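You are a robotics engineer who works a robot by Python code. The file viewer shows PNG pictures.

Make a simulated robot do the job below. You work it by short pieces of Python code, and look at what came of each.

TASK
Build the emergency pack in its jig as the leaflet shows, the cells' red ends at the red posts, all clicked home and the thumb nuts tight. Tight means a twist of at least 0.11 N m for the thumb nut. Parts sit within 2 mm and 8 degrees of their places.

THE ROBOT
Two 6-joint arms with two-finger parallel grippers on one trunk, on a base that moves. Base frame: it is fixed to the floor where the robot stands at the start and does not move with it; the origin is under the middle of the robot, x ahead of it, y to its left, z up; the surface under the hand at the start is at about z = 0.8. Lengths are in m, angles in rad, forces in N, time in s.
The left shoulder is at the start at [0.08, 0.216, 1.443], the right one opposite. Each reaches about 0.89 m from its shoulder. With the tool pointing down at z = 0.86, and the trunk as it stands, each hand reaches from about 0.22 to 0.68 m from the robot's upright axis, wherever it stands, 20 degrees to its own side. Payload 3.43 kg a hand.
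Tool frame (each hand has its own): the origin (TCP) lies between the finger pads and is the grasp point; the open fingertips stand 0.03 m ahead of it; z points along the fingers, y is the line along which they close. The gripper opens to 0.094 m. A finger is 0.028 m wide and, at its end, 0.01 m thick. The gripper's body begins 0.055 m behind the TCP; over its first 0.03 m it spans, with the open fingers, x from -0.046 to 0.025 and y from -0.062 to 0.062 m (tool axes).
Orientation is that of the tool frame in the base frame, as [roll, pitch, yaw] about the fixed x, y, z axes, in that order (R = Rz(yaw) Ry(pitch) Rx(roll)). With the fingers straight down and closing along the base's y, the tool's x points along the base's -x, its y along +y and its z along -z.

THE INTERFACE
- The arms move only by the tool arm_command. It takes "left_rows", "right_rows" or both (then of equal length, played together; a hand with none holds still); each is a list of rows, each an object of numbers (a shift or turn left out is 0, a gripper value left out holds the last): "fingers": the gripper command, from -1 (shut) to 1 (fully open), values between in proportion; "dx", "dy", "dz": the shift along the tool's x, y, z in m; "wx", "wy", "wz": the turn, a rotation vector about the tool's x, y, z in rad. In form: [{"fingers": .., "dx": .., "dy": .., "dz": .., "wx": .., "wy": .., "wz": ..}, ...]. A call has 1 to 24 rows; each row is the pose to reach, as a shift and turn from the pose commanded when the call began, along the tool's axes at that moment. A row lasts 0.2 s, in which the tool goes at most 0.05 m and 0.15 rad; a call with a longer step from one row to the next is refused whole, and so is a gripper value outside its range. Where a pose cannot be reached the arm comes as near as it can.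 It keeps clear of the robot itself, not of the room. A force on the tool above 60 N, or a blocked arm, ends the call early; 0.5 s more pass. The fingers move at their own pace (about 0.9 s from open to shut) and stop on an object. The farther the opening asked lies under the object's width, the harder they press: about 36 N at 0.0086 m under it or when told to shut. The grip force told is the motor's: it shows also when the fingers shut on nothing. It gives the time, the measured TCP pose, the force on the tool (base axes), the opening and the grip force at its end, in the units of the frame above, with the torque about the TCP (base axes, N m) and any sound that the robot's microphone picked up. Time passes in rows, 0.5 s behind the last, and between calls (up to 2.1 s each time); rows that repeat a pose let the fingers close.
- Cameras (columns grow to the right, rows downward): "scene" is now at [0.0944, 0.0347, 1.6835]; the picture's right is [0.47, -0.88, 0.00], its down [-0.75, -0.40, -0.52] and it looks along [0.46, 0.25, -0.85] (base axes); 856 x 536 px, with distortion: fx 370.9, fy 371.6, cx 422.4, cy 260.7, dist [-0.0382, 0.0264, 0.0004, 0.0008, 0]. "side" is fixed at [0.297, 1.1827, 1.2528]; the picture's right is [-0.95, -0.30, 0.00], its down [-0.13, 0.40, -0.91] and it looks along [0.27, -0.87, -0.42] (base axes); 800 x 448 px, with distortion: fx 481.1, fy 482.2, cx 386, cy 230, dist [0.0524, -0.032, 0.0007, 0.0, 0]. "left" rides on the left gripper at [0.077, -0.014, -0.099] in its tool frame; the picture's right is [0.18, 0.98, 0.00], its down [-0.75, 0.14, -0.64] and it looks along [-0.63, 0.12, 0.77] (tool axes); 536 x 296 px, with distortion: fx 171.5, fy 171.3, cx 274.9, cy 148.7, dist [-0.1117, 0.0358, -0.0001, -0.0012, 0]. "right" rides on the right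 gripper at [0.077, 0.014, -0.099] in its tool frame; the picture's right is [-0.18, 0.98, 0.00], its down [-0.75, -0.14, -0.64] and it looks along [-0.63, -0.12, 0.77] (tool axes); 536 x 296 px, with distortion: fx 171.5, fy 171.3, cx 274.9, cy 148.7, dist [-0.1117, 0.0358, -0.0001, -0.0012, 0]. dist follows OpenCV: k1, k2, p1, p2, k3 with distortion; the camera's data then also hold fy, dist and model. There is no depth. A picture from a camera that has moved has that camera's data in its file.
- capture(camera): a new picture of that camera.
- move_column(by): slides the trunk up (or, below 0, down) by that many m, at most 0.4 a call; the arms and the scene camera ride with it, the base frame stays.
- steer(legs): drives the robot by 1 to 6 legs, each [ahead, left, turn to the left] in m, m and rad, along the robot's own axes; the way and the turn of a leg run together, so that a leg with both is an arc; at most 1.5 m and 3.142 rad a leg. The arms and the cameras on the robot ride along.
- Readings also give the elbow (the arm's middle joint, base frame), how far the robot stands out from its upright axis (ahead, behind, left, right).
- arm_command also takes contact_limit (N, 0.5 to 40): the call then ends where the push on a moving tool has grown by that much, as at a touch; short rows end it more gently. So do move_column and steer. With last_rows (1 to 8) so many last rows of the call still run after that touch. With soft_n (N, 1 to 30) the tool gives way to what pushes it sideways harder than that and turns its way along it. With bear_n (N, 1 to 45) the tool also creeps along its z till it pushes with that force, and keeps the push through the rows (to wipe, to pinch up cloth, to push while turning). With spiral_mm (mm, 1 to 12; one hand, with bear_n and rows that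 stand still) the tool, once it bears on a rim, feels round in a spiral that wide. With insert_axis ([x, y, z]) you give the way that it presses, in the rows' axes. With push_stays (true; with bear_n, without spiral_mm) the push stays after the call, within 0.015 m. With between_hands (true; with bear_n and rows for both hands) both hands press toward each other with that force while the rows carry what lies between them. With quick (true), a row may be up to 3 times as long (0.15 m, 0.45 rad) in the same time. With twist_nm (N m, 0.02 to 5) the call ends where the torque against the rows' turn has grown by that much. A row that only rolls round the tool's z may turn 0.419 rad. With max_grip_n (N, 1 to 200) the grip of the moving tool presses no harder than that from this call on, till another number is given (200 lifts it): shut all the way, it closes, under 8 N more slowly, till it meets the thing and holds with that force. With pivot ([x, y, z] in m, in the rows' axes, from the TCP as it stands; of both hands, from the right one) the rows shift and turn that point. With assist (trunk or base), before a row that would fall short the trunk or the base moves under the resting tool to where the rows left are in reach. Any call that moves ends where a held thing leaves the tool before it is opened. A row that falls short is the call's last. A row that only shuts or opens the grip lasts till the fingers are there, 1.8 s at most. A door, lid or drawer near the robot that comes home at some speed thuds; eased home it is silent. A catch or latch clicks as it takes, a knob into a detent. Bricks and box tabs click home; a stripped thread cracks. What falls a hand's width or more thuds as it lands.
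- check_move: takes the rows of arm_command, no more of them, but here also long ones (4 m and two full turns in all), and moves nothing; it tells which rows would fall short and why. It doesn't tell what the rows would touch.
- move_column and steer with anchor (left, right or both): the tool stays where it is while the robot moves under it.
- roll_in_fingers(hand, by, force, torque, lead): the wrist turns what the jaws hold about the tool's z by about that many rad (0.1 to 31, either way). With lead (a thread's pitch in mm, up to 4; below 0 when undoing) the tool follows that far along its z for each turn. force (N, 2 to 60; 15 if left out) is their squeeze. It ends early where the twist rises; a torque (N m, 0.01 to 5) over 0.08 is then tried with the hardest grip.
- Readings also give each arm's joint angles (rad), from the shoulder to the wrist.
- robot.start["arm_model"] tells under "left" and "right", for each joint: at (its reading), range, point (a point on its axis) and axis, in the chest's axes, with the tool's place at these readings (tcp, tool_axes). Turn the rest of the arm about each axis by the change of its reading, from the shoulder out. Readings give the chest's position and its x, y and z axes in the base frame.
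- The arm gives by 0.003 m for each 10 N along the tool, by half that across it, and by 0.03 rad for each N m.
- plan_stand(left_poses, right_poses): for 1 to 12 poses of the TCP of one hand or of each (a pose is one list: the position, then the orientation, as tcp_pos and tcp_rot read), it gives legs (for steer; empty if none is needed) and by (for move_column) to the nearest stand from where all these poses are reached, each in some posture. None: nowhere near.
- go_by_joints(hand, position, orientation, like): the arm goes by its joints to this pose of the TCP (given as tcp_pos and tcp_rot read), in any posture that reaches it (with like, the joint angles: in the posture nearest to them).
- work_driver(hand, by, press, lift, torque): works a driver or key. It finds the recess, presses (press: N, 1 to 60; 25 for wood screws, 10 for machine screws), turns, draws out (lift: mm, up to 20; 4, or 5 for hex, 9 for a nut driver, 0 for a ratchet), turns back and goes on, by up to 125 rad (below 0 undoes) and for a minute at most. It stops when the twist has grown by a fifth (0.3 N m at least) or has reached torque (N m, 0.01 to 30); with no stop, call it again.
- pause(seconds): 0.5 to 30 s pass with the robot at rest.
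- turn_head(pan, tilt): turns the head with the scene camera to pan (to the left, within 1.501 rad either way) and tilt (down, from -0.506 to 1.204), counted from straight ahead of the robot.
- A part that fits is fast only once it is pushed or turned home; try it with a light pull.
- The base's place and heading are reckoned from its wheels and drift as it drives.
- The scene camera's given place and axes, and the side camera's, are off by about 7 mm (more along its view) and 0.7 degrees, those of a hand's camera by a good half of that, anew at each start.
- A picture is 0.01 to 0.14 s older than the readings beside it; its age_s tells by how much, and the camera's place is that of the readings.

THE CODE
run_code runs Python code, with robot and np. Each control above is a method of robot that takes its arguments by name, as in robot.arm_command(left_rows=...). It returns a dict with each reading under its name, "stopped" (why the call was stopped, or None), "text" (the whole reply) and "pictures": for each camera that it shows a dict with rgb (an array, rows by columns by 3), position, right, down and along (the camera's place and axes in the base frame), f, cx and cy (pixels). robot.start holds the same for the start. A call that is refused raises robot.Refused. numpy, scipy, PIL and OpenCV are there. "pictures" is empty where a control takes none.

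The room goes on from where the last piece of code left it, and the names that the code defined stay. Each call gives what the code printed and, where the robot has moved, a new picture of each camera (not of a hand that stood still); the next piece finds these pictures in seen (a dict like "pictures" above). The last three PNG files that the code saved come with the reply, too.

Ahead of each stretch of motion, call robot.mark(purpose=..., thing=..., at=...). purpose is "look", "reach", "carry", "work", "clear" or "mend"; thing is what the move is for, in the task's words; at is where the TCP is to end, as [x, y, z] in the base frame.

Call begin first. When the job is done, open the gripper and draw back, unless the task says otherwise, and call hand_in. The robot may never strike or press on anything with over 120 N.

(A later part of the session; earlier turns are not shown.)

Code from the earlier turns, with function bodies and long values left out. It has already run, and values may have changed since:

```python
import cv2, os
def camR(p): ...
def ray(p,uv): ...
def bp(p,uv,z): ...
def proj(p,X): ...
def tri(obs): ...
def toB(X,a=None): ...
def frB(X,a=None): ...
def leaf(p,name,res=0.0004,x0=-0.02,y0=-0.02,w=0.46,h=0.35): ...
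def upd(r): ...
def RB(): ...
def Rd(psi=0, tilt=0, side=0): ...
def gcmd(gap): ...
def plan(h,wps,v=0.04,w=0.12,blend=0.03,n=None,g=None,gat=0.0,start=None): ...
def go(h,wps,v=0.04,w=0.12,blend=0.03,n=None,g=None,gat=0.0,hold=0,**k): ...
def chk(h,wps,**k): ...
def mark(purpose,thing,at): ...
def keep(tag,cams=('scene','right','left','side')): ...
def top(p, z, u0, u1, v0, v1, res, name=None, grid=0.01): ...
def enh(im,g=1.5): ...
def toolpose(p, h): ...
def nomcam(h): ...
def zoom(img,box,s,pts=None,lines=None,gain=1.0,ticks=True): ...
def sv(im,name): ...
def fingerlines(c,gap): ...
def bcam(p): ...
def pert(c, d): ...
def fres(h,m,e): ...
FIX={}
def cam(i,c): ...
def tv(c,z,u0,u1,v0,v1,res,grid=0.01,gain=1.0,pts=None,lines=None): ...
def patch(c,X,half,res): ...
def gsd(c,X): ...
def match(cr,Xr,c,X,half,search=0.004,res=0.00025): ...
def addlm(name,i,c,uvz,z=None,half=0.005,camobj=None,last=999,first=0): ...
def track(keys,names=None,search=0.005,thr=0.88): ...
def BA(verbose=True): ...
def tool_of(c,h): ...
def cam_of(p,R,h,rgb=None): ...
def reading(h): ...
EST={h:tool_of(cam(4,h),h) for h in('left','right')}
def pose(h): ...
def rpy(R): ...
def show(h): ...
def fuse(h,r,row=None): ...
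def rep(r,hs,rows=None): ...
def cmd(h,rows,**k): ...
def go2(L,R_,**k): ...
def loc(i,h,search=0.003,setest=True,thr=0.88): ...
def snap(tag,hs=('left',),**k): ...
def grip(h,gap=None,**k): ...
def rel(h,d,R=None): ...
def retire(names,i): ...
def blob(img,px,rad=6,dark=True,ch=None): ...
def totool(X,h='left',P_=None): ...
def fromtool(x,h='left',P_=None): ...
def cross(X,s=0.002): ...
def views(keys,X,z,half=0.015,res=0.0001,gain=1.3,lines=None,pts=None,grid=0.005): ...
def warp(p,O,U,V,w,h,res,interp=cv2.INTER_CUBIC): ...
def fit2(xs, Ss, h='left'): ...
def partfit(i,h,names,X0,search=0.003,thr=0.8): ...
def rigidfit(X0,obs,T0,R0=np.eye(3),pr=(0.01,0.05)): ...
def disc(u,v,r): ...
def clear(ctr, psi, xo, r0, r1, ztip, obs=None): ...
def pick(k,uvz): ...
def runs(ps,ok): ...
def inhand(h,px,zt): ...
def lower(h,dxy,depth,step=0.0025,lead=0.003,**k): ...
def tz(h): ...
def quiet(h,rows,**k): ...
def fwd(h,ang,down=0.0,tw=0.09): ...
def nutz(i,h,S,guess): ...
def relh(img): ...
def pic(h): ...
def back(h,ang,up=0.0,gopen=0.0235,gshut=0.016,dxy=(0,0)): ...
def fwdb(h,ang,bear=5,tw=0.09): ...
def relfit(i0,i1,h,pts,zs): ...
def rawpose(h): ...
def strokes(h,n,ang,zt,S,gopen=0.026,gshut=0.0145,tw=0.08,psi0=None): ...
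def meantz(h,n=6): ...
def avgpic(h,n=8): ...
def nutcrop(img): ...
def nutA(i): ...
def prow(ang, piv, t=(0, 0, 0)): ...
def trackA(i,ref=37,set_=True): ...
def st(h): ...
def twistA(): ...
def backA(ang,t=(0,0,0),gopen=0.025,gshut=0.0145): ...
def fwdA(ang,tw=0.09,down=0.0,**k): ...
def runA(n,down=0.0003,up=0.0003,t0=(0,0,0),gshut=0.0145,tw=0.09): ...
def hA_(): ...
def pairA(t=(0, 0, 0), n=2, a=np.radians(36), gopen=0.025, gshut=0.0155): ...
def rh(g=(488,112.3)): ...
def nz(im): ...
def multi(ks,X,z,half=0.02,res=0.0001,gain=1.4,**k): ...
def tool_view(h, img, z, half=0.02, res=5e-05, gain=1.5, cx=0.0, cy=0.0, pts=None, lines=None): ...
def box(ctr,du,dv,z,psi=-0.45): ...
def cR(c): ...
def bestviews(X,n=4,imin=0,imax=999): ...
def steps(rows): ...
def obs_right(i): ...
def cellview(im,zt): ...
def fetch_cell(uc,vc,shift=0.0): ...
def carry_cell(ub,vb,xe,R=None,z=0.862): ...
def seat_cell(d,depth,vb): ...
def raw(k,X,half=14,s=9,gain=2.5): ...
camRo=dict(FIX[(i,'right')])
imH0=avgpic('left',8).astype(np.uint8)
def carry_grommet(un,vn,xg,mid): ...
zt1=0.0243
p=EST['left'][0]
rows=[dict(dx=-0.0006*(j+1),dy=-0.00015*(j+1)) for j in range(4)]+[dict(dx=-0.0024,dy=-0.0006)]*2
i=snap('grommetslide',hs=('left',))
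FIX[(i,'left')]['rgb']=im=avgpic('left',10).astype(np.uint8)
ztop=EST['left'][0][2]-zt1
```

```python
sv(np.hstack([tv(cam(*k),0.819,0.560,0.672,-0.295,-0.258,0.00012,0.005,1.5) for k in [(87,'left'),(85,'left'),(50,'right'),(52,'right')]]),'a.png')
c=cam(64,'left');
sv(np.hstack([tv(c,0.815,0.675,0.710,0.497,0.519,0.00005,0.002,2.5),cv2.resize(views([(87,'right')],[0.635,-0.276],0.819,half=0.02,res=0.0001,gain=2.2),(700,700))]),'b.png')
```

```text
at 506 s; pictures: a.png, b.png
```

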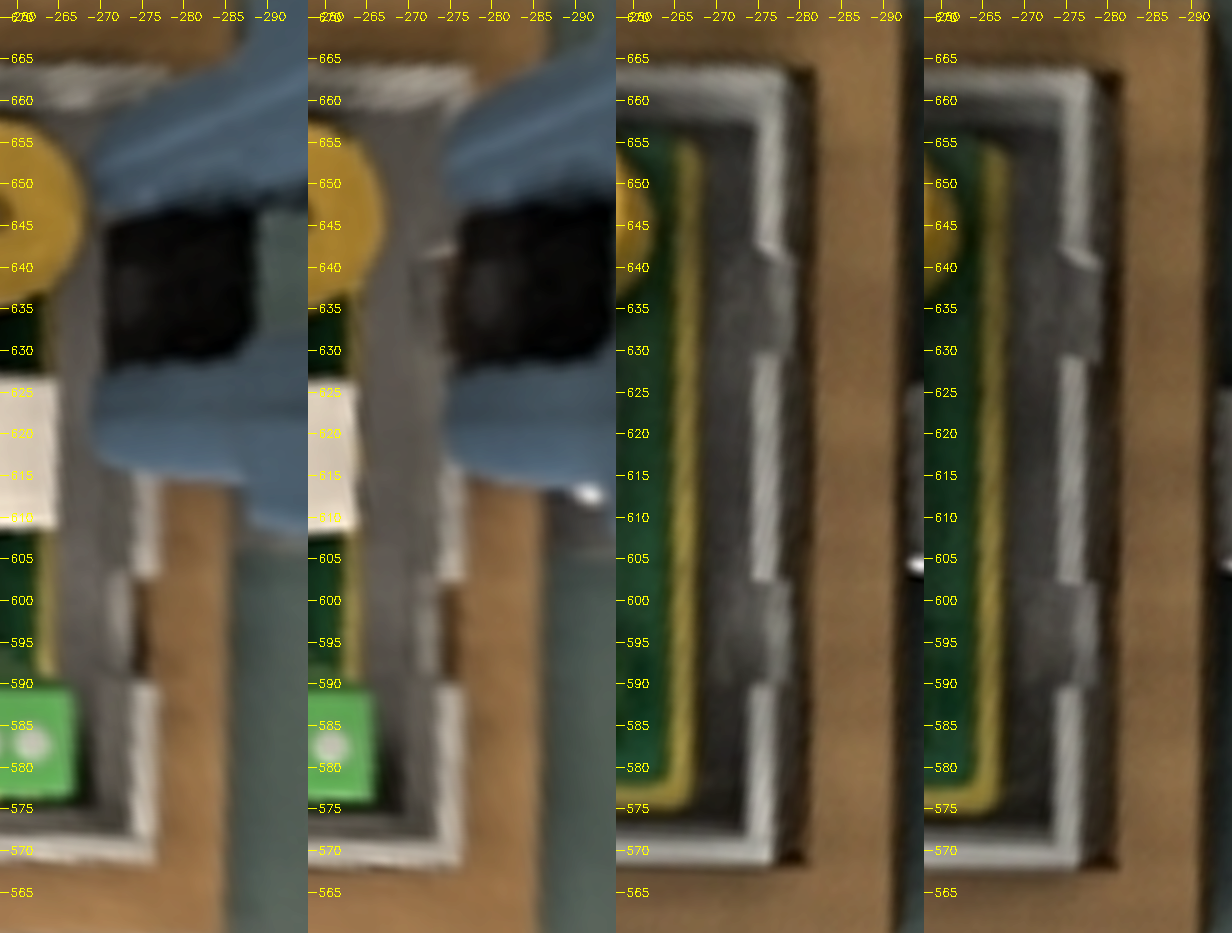

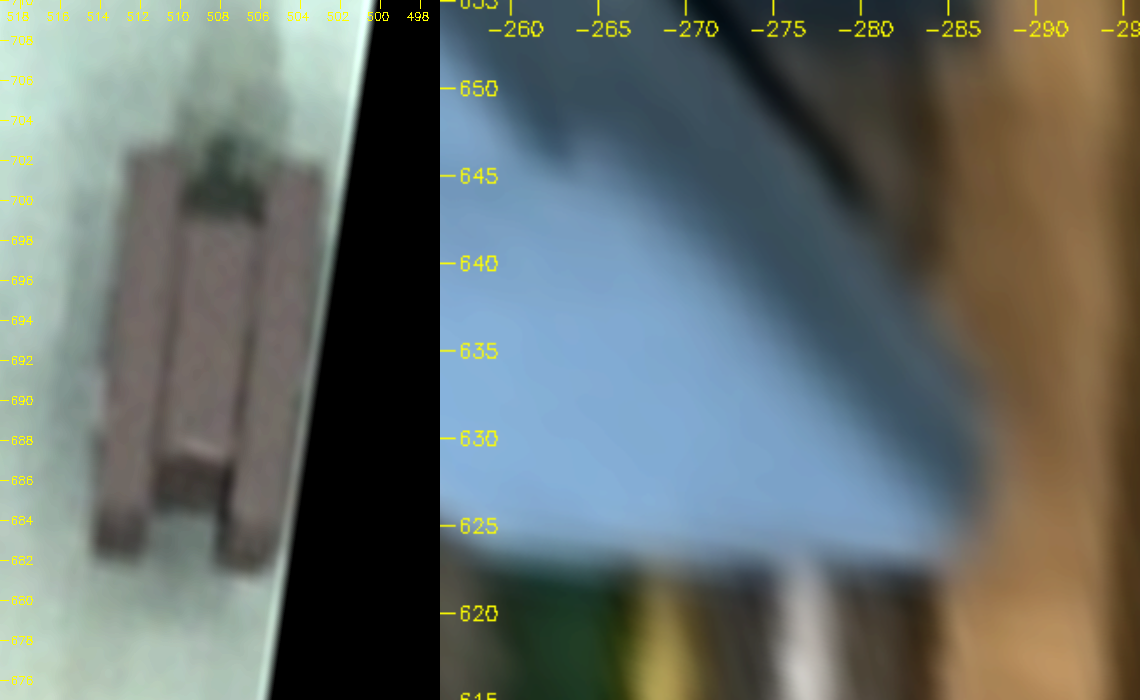

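```python
rows=[dict(dx=-0.00015*(j+1),dy=-0.0003*(j+1)) for j in range(4)]+[dict(dx=-0.0006,dy=-0.0012)]*2
r=cmd('left',rows,bear_n=3)
def gview(tag,un):
    i=snap(tag,hs=('left',));obs_right(i)
    FIX[(i,'left')]['rgb']=im=avgpic('left',10).astype(np.uint8)
    print((fromtool([0.0038,0.0007,0.038])*1000).round(1))
    sv(np.hstack([zoom(im,(250,90,305,150),10,gain=2.2),tv(cam(i,'left'),0.819,0.585,0.657,-0.295,-0.258,0.00012,0.005,1.7)]),'a.png')
    return i
i=gview('grommetslide2',0.6355)
```

```text
left t 507.7 est [ 635.6 -279.3  856.8] [ -0.05  -0.01 -90.38] read [ 636.2 -279.7  856.5] [ -0.03  -0.06 -90.33] F [1.3 0.8 2. ] M [ 0.09 -0.02  0.03] gap 0.0169 gf 36.0 chest 1.3827
log 88 grommetslide2
loc left {'st2': 0.3, 'wallNR': 0.2} shift [-0.6 -1.1  0. ] -> [ 635.  -280.4  856.8] [ -0.07  -0.05 -90.48]
[ 635.7 -276.6  818.8]
at 508 s; pictures: scene, side, a.png
```

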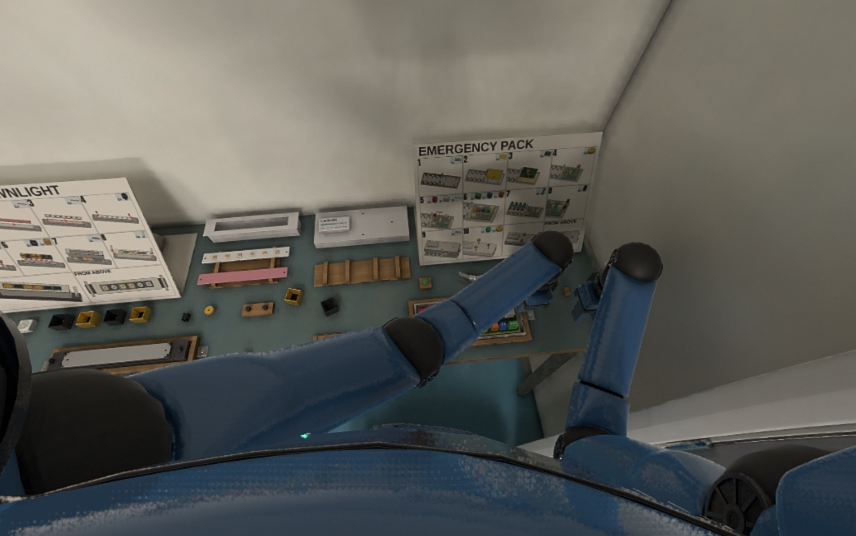

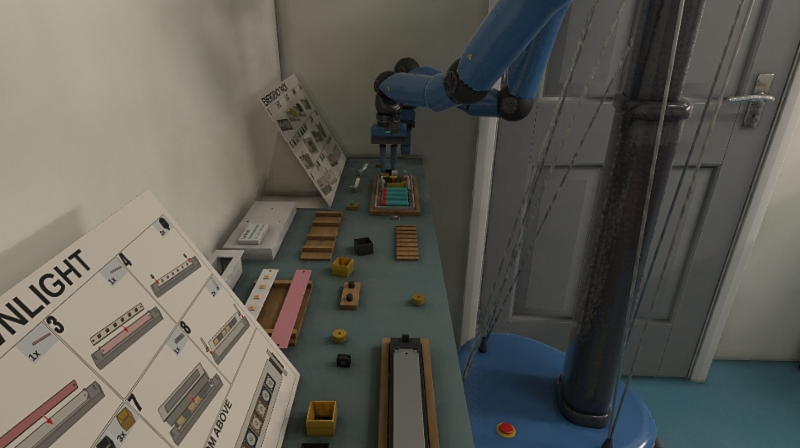

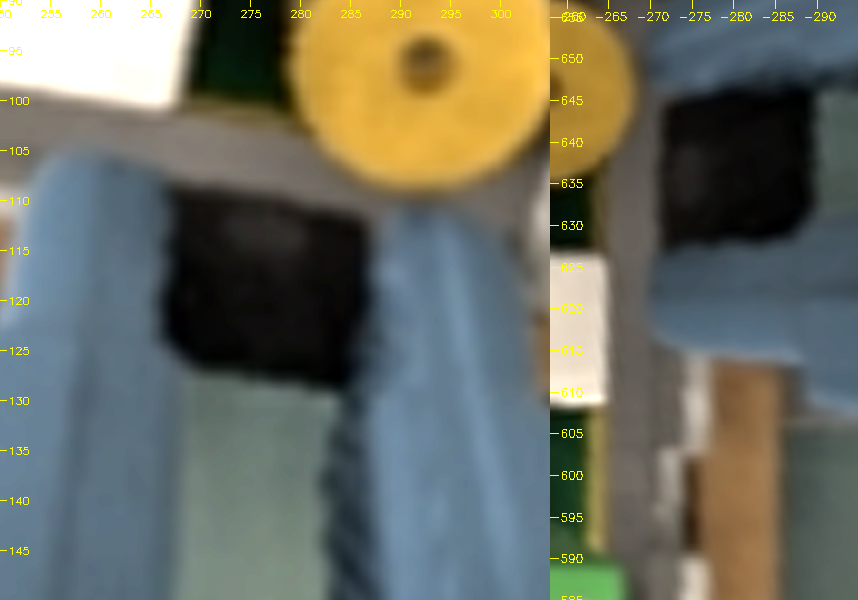

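```python
r=cmd('left',[{}]*3,bear_n=10,spiral_mm=2)
i=gview('grommetspiral',0.6355)
```

```text
>> stopped in row 3 (left hand): it sank and bears again, or is held from two sides; the commanded pose is now the measured one ['the left tool went since the first touch: [0.0018, 0.0002, -0.0059]', 'stopped in row 3 (left hand): it sank and bears again, or is held from two sides; the commanded pose is now the measured one']
left t 513.4 est [ 638.2 -281.   851.6] [ -0.46   0.03 -90.4 ] read [ 638.3 -280.8  851.9] [ -0.49   0.   -90.45] F [ 0.1 -0.3  1. ] M [ 0.02 -0.02  0.03] gap 0.0169 gf 35.8 chest 1.3826
log 89 grommetspiral
loc left {'st2': 0.1, 'wallNR': 0.2} shift [-1.7  0.2 -0.1] -> [ 636.4 -280.8  851.4] [ -0.55   0.03 -90.44]
[ 636.8 -277.   813.4]
at 513 s; pictures: scene, left, side, a.png
```

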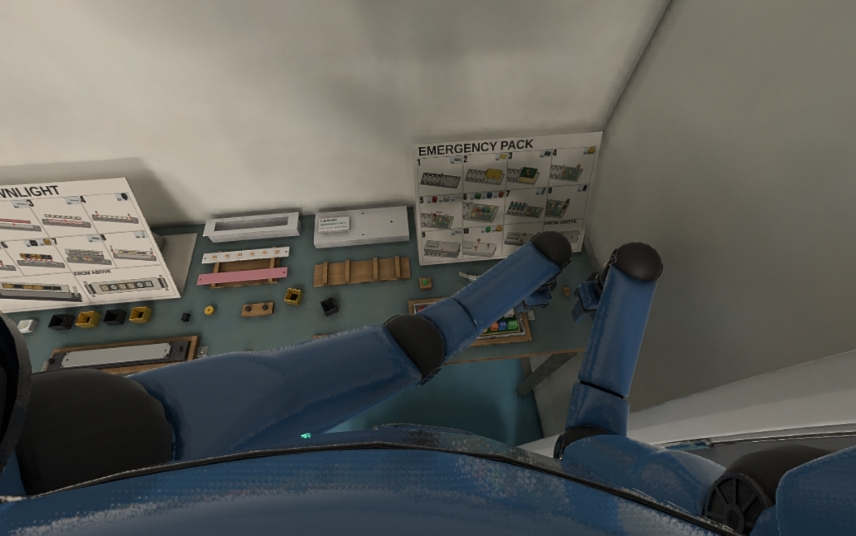

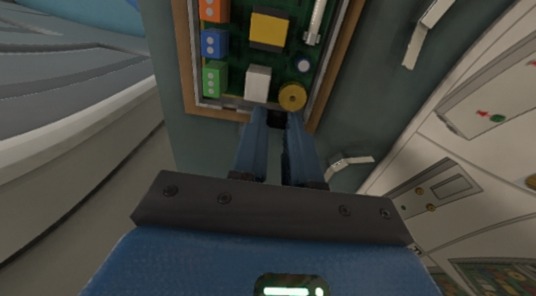

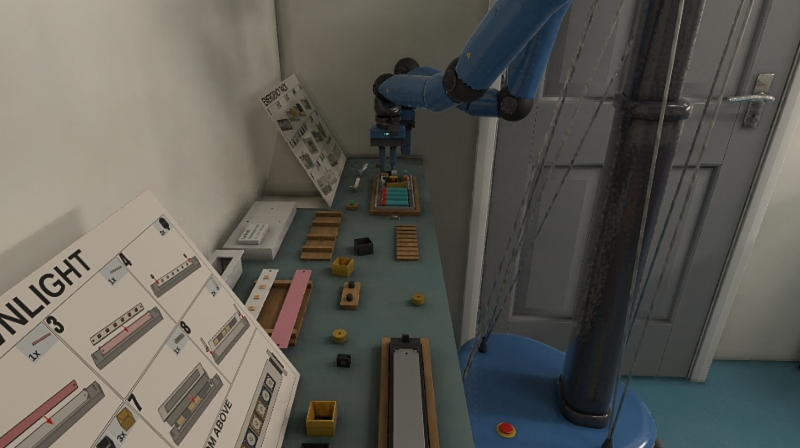

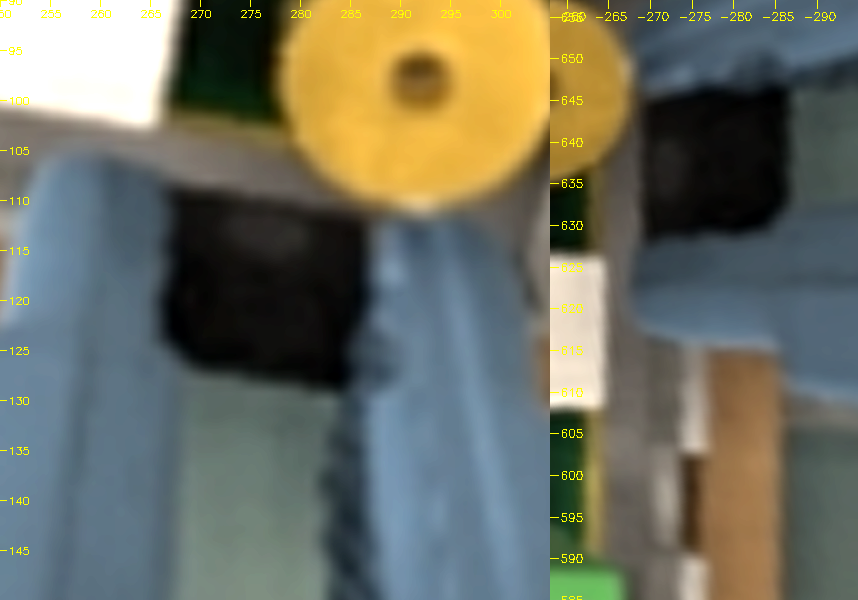

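```python
r=cmd('left',[{}]*6,bear_n=13)
i=gview('grommetpress',0.6355)
```

```text
left t 514.8 est [ 638.2 -281.1  851.4] [ -0.38   0.13 -90.4 ] read [ 638.3 -281.   851.7] [ -0.44   0.11 -90.45] F [-1.3  3.6 15.2] M [0.18 0.03 0.  ] gap 0.0169 gf 35.9 chest 1.3835
log 90 grommetpress
loc left {'st2': 0.1, 'wallNR': 0.2} shift [-1.8  0.2 -0.1] -> [ 636.4 -280.9  851.3] [ -0.46   0.13 -90.46]
[ 636.8 -277.   813.3]
at 515 s; pictures: scene, side, a.png
```

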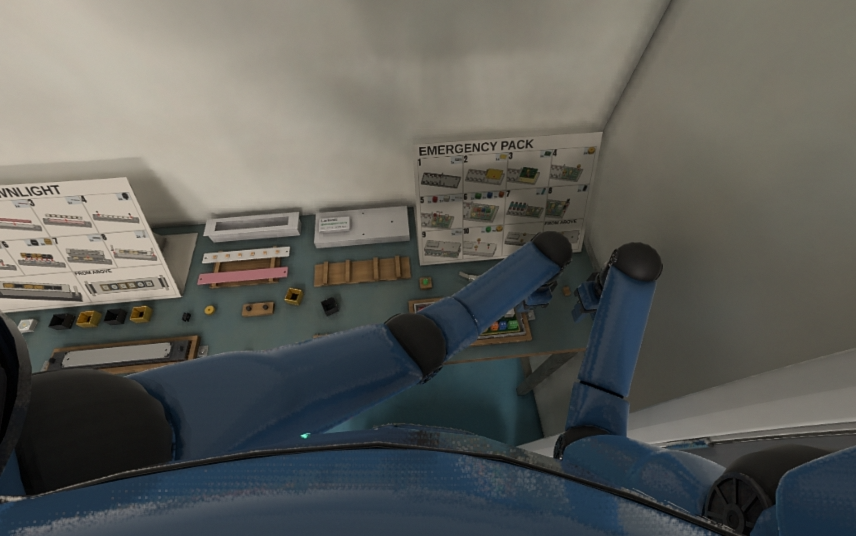

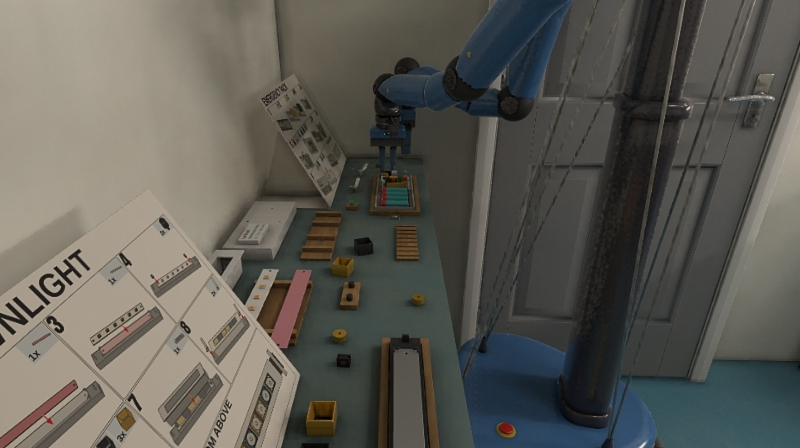

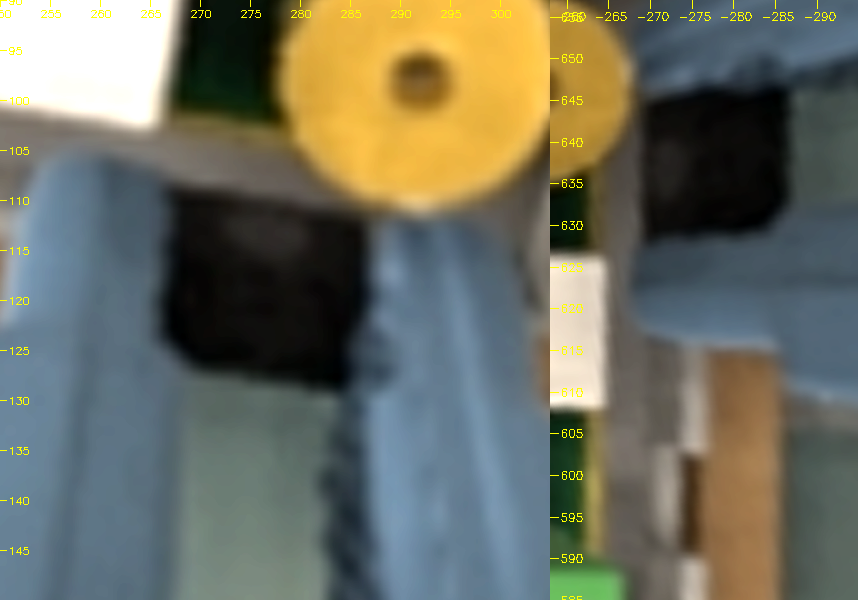

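```python
p,R=EST['left']
mark('clear','grommet',p+[0,0,0.04])
r=cmd('left',[dict(dz=-0.003,fingers=gcmd(0.023))]*2)
p,R=EST['left']
Rg2=Rd(-94);Tg2=np.array([0.6935,0.5082,0.867])-Rg2@np.array([0.004,0.0008,0])
wps=[(p+[0,0,0.035],None),(np.array([0.620,-0.17,0.902]),None),(np.array([Tg2[0]-0.003,Tg2[1]-0.02,0.892]),Rg2),(Tg2,Rg2)]
rows=plan('left',wps,v=0.045,blend=0.018)
for row in rows[3:]: row['fingers']=gcmd(0.030)
print(len(rows),steps(rows))
t=robot.check_move(left_rows=rows)['text'];print(t)
assert 'every row' in t
mark('reach','grommet',[Tg2[0],Tg2[1],0.839])
r=cmd('left',rows)
i=snap('overG2',hs=('left',));obs_right(i)
FIX[(i,'left')]['rgb']=avgpic('left',10).astype(np.uint8)
sv(np.hstack([views([(i,'left'),(43,'left'),(3,'left')],[0.694,0.508],0.815,half=0.02,res=0.0001,gain=2.5)]),'a.png')
qq=proj(camRo,[0.62,-0.276,0.82])
sv(zoom(FIX[(i,'right')]['rgb'],(qq[0]-30,qq[1]-45,qq[0]+40,qq[1]+35),9,gain=2.0),'b.png')
```

```text
left t 515.7 est [ 636.8 -280.8  848.4] [ -0.38   0.14 -90.42] read [ 638.8 -280.3  848.2] [ -0.26   0.11 -90.33] F [-1.1  1.1  2.1] M [ 0.06 -0.03 -0.01] gap 0.0229 gf 0.1 chest 1.3826
21 (np.float64(0.0429), np.float64(0.004))
every row is in reach
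left t 520.4 est [695.1 504.4 864.3] [ -0.13  -0.05 -93.91] read [694.6 505.  863.6] [ -0.21  -0.11 -93.77] F [-0.6  0.2 -0.8] M [-0.03 -0.01  0.03] gap 0.0302 gf 0.1 chest 1.3827
log 91 overG2
loc left {'nut3': 0.2, 'pinkL': 0.2} shift [-0.8 -1.5  0.8] -> [694.4 503.  865.1] [ -0.15  -0.15 -93.97]
at 520 s; pictures: scene, left, side, a.png, b.png
```

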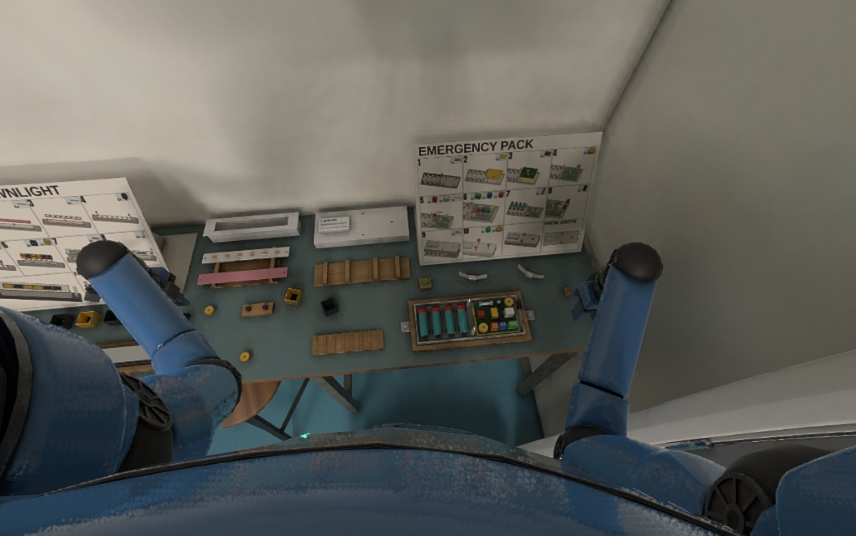

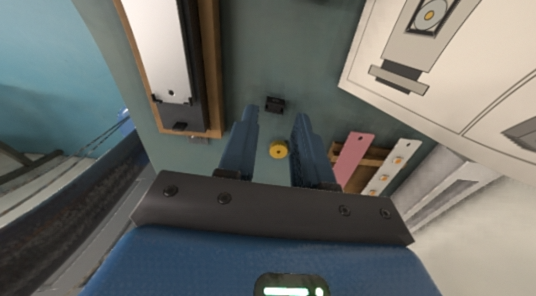

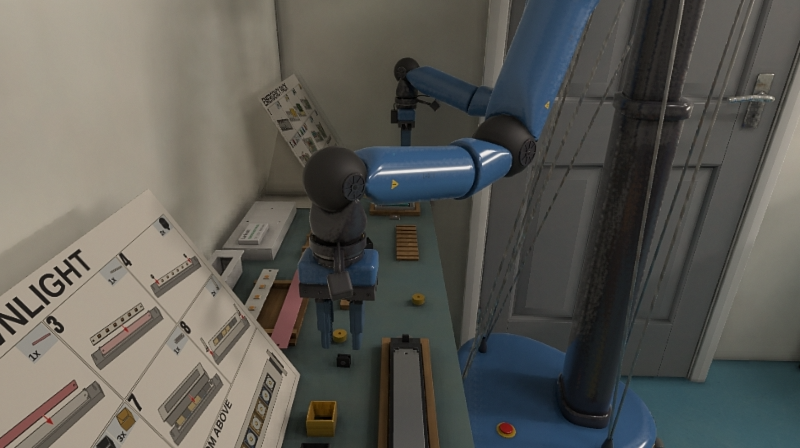

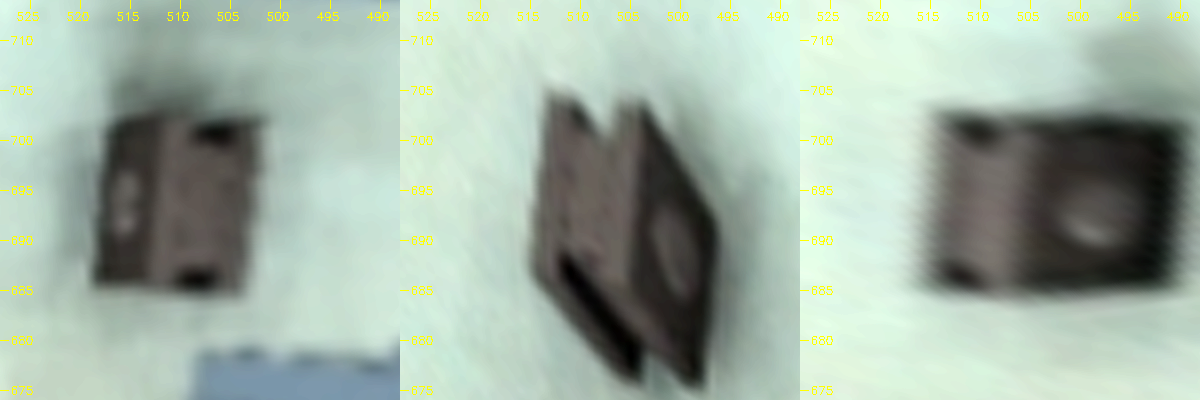

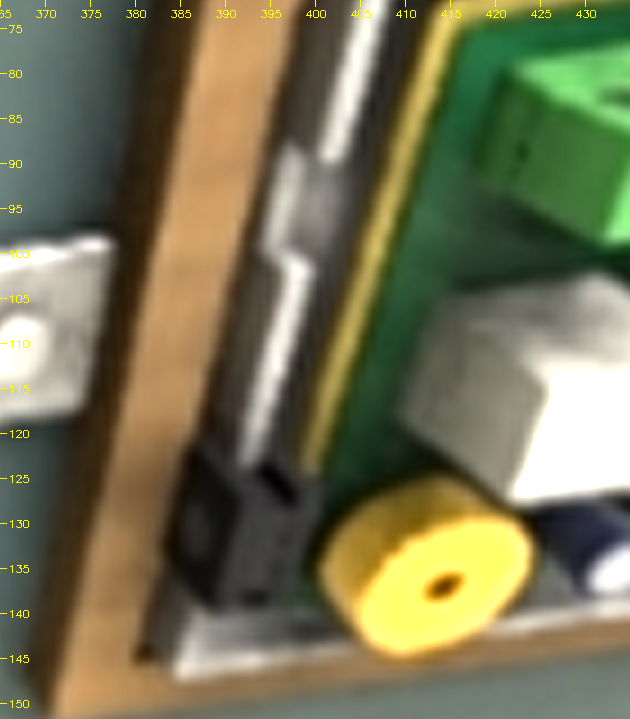

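```python
Rg2=Rd(-94.4);T=np.array([0.6936,0.5073,0.8395])-Rg2@np.array([0.004,0.0007,0])
r=go('left',[(T+[0,0,0.012],Rg2),(T,Rg2)],v=0.013)
r=grip('left')
i=snap('G2grip',hs=('left',))
imH1=avgpic('left',8).astype(np.uint8)
zt2=EST['left'][0][2]-0.815;print(zt2)
sv(np.hstack([zoom(imH1,(250,90,305,145),10,gain=2.2),zoom(imH0,(250,90,305,145),10,gain=2.2)]),'b.png')
def edge(img,x0,x1,y0,y1):
    g=img.astype(float).mean(2)[y0:y1,x0:x1].mean(1);d=np.abs(np.diff(g));j=d.argmax();w=d[max(j-2,0):j+3]
    return y0+0.5+(np.arange(max(j-2,0),max(j-2,0)+len(w))*w).sum()/w.sum()
for im in (imH0,imH1): print(edge(im,273,281,104,113),edge(im,273,281,122,134))
```

```text
left t 521.3 est [692.3 503.9 839.5] [ -0.11  -0.02 -94.42] read [692.  506.1 839.3] [ -0.26  -0.06 -94.4 ] F [-0.3 -0.   0.5] M [-0.01  0.01  0.  ] gap 0.0302 gf 0.1 chest 1.3827
left t 522.3 est [692.2 504.4 839.4] [ -0.04  -0.04 -94.44] read [692.2 506.1 839.2] [ -0.03  -0.11 -94.46] F [-0.2 -0.2 -0.6] M [ 0.02  0.   -0.01] gap 0.0172 gf 35.9 chest 1.3827
log 92 G2grip
loc left few ['pinkL']
0.02436864892727275
109.22855133614627 127.89479905437352
109.21955128205128 128.0748502994012
at 522 s; pictures: scene, left, side, b.png
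```

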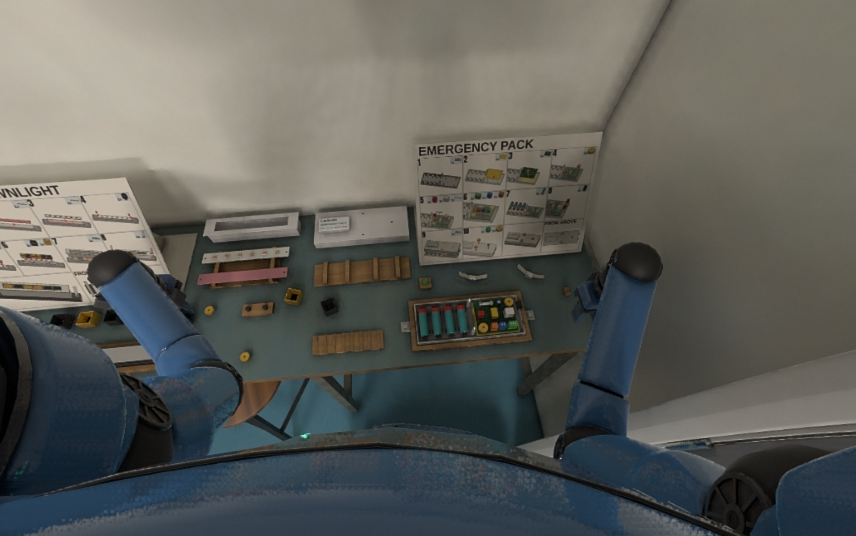

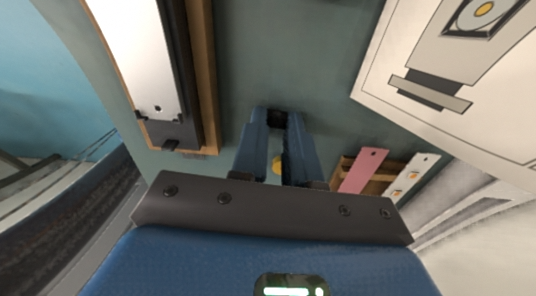

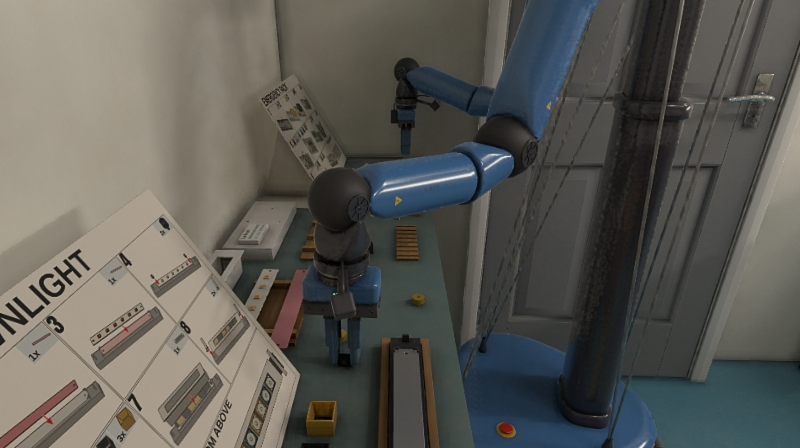

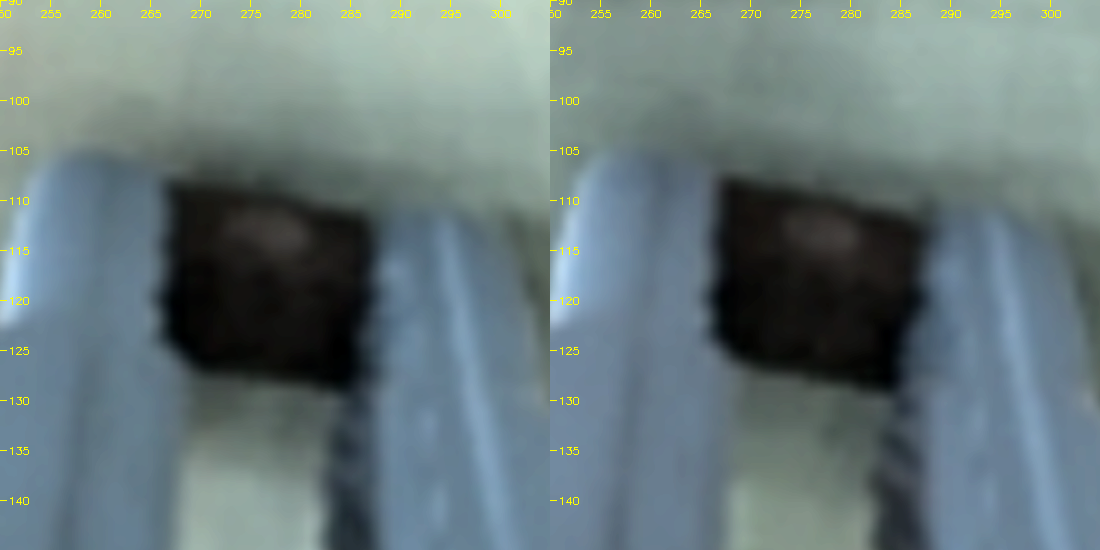

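```python
i=carry_grommet(0.5967,-0.2762,0.0038,[0.68,0.43,0.897])
print((fromtool([0.0038,0.0007,0.038])*1000).round(1))
sv(np.hstack([tv(cam(*k),0.819,0.560,0.672,-0.295,-0.258,0.00012,0.005,1.7) for k in [(i,'left'),(89,'left'),(88,'left')]]),'a.png')
```

```text
22 (np.float64(0.0415), np.float64(0.005))
every row is in reach
left t 527.1 est [ 596.4 -279.7  862.1] [  0.13   0.02 -90.6 ] read [ 597.  -279.   861.4] [  0.21  -0.06 -90.62] F [ 0.5 -0.1 -0.4] M [-0.    0.03  0.02] gap 0.0172 gf 36.1 chest 1.3827
log 93 grommethover
loc left {'jigFR': 0.3, 'bp2': 0.1, 'st2': 0.2, 'wallFR': 1.0} shift [-1.3 -0.5  0. ] -> [ 595.1 -280.2  862.2] [  0.09   0.02 -90.65]
[ 595.9 -276.4  824.2]
at 527 s; pictures: scene, left, side, a.png
```

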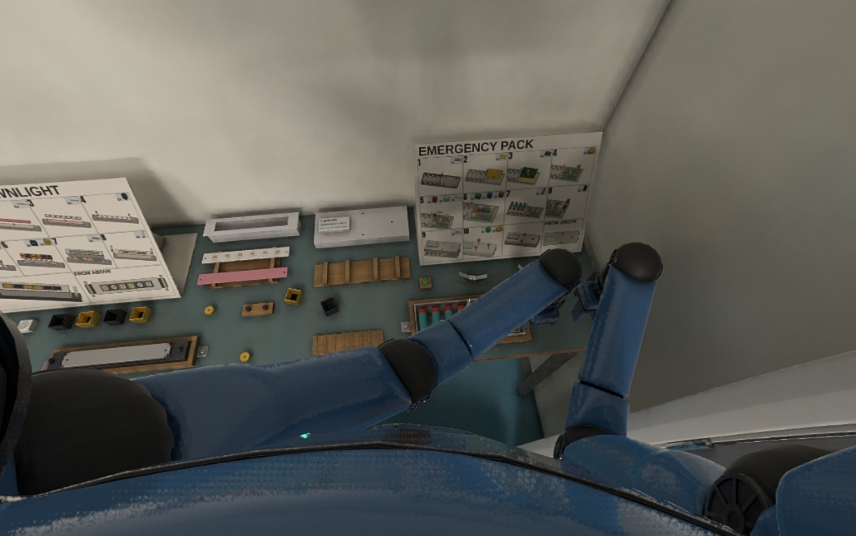

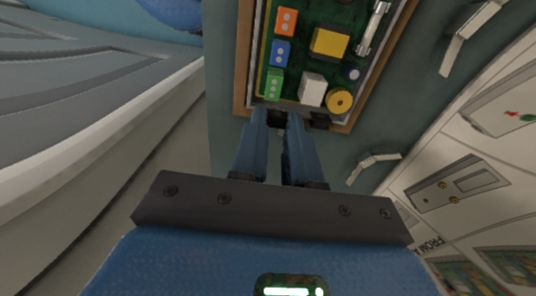

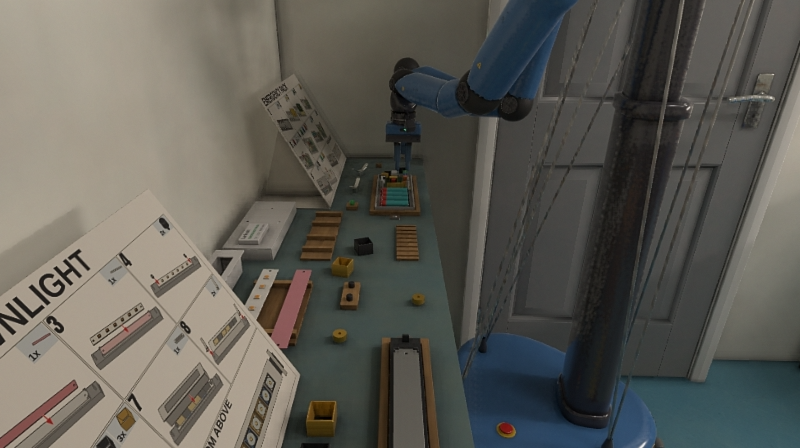

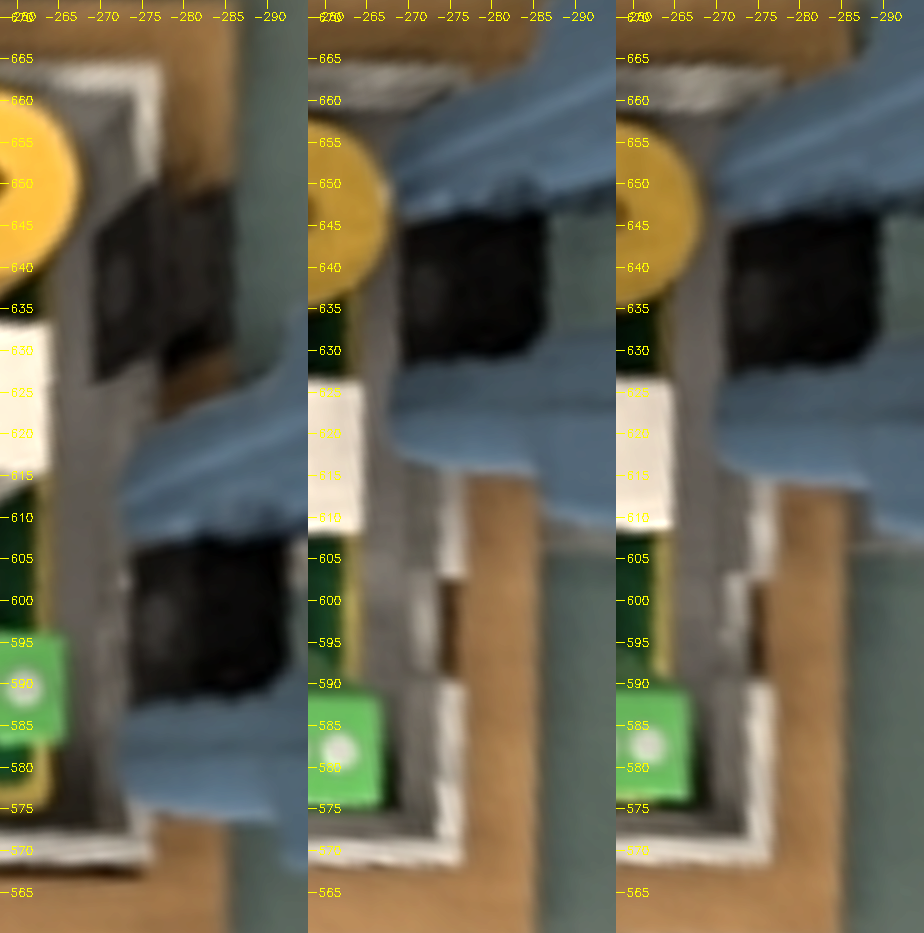

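```python
p=EST['left'][0]
mark('work','grommet',p+[0.0005,0.0002,-0.011])
r=lower('left',(0.0004,0.0001),0.015,step=0.002,lead=0.003,contact_limit=6)
i=snap('g2touch',hs=('left',));obs_right(i)
zb=fromtool([0.0038,0.0007,0.038]);print((zb*1000).round(1))
if zb[2]>0.8155:
    r=cmd('left',[{}]*3,bear_n=12,spiral_mm=2)
    i=snap('g2spiral',hs=('left',));obs_right(i)
    print((fromtool([0.0038,0.0007,0.038])*1000).round(1))
FIX[(i,'left')]['rgb']=im=avgpic('left',10).astype(np.uint8)
sv(np.hstack([zoom(im,(250,90,335,150),10,gain=2.2),tv(cam(i,'left'),0.819,0.580,0.652,-0.295,-0.258,0.00012,0.005,1.7)]),'a.png')
```

```text
>> stopped in row 8 (left hand): the force on the tool changed by as much as was asked; the commanded pose now lies on the row's line, as far along as the tool got ["stopped in row 8 (left hand): the force on the tool changed by as much as was asked; the commanded pose now lies on the row's line, as far along as the tool got"]
left t 529.1 est [ 596.8 -279.5  850.7] [  0.14   0.2  -90.68] read [ 596.8 -279.4  850.2] [  0.09   0.17 -90.68] F [0.1 0.4 0.8] M [ 0.02 -0.04 -0.03] gap 0.0172 gf 35.4 chest 1.3827
log 94 g2touch
loc left {'jigFR': 0.2, 'bp2': 0.3, 'st2': 0.1, 'wallFR': 1.3} shift [-0.7 -0.4 -0.2] -> [ 596.2 -280.   850.5] [  0.13   0.2  -90.71]
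[ 597.  -276.1  812.5]
at 529 s; pictures: scene, left, side, a.png
```

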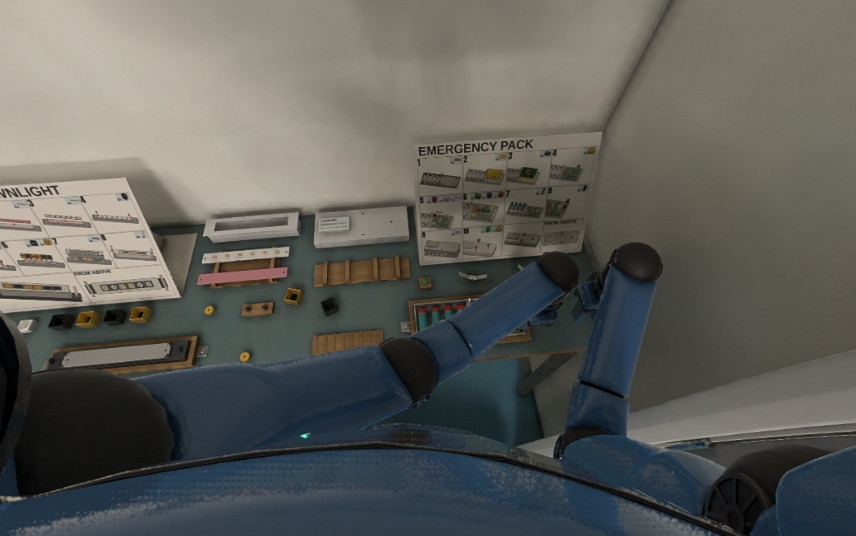

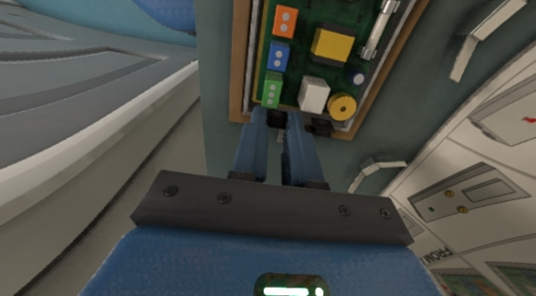

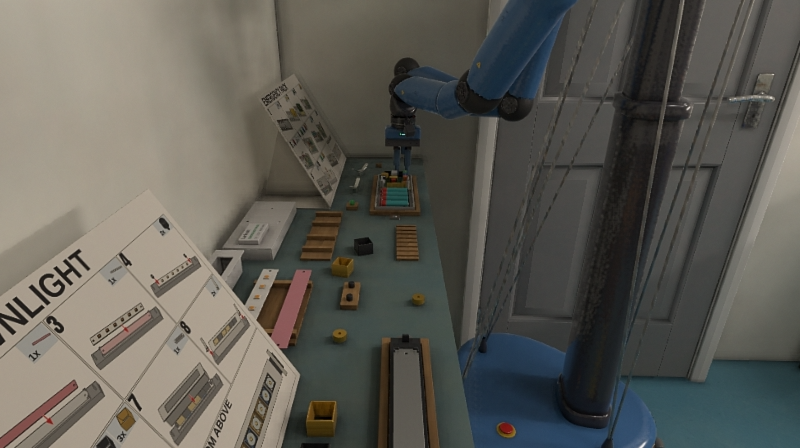

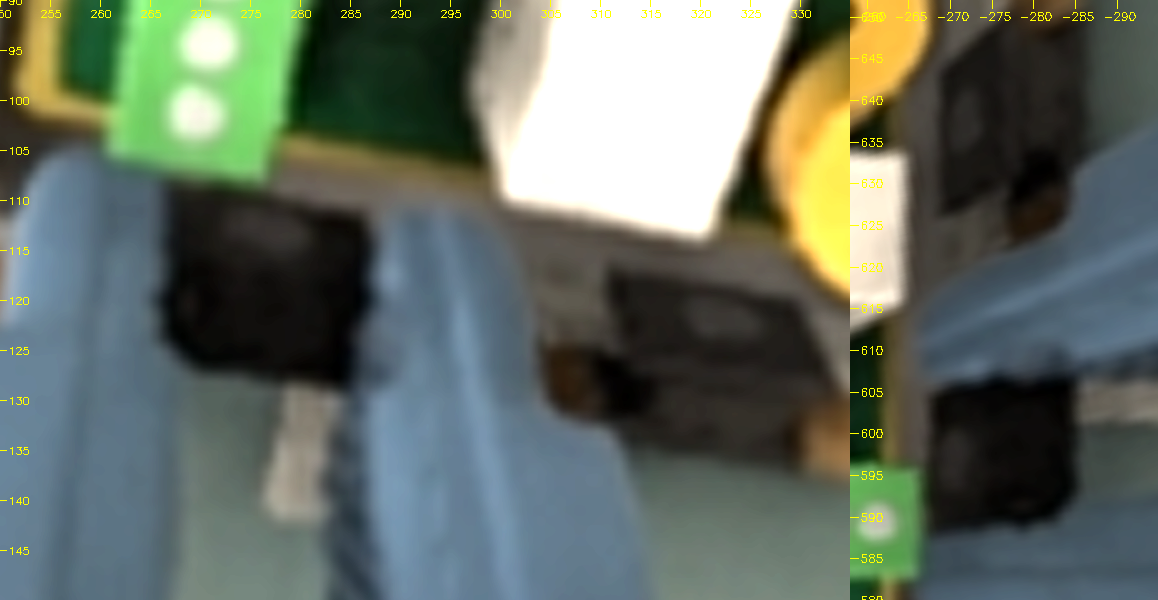

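```python
r=cmd('left',[dict(dz=0.002*(j+1)) for j in range(5)],contact_limit=12)
Cc=[0.904,0.085,0.828]
kc=bestviews(Cc,6,imin=1)
sv(np.vstack([np.hstack([tv(cam(*k),0.828,0.835,0.975,-0.06,0.23,0.00045,0.02,1.1) for k in ks_]) for ks_ in (kc[:2],kc[2:4],[(94,'scene'),(59,'left')])]),'a.png')
sd=avgpic('side',12).astype(np.uint8)
sv(zoom(sd,(200,190,320,290),8,gain=1.3),'b.png')
```

```text
>> stopped in row 4 (left hand): the force on the tool changed by as much as was asked; the commanded pose now lies on the row's line, as far along as the tool got ["stopped in row 4 (left hand): the force on the tool changed by as much as was asked; the commanded pose now lies on the row's line, as far along as the tool got"]
left t 530.5 est [ 596.6 -279.8  850.6] [  0.15   0.13 -90.68] read [ 596.6 -279.7  850.1] [  0.09   0.11 -90.68] F [-0.1  0.   1.3] M [-0.02  0.01  0.01] gap 0.0171 gf 35.9 chest 1.3826
[((60, 'left'), array([663., 337., 939.])), ((1, 'right'), array([ 729.,  -16., 1118.])), ((3, 'left'), array([ 698.,  196., 1079.])), ((4, 'right'), array([ 591., -237., 1009.])), ((3, 'right'), array([ 591., -237., 1068.])), ((67, 'right'), array([ 511., -386.,  975.]))]
at 531 s; pictures: scene, side, a.png, b.png
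```

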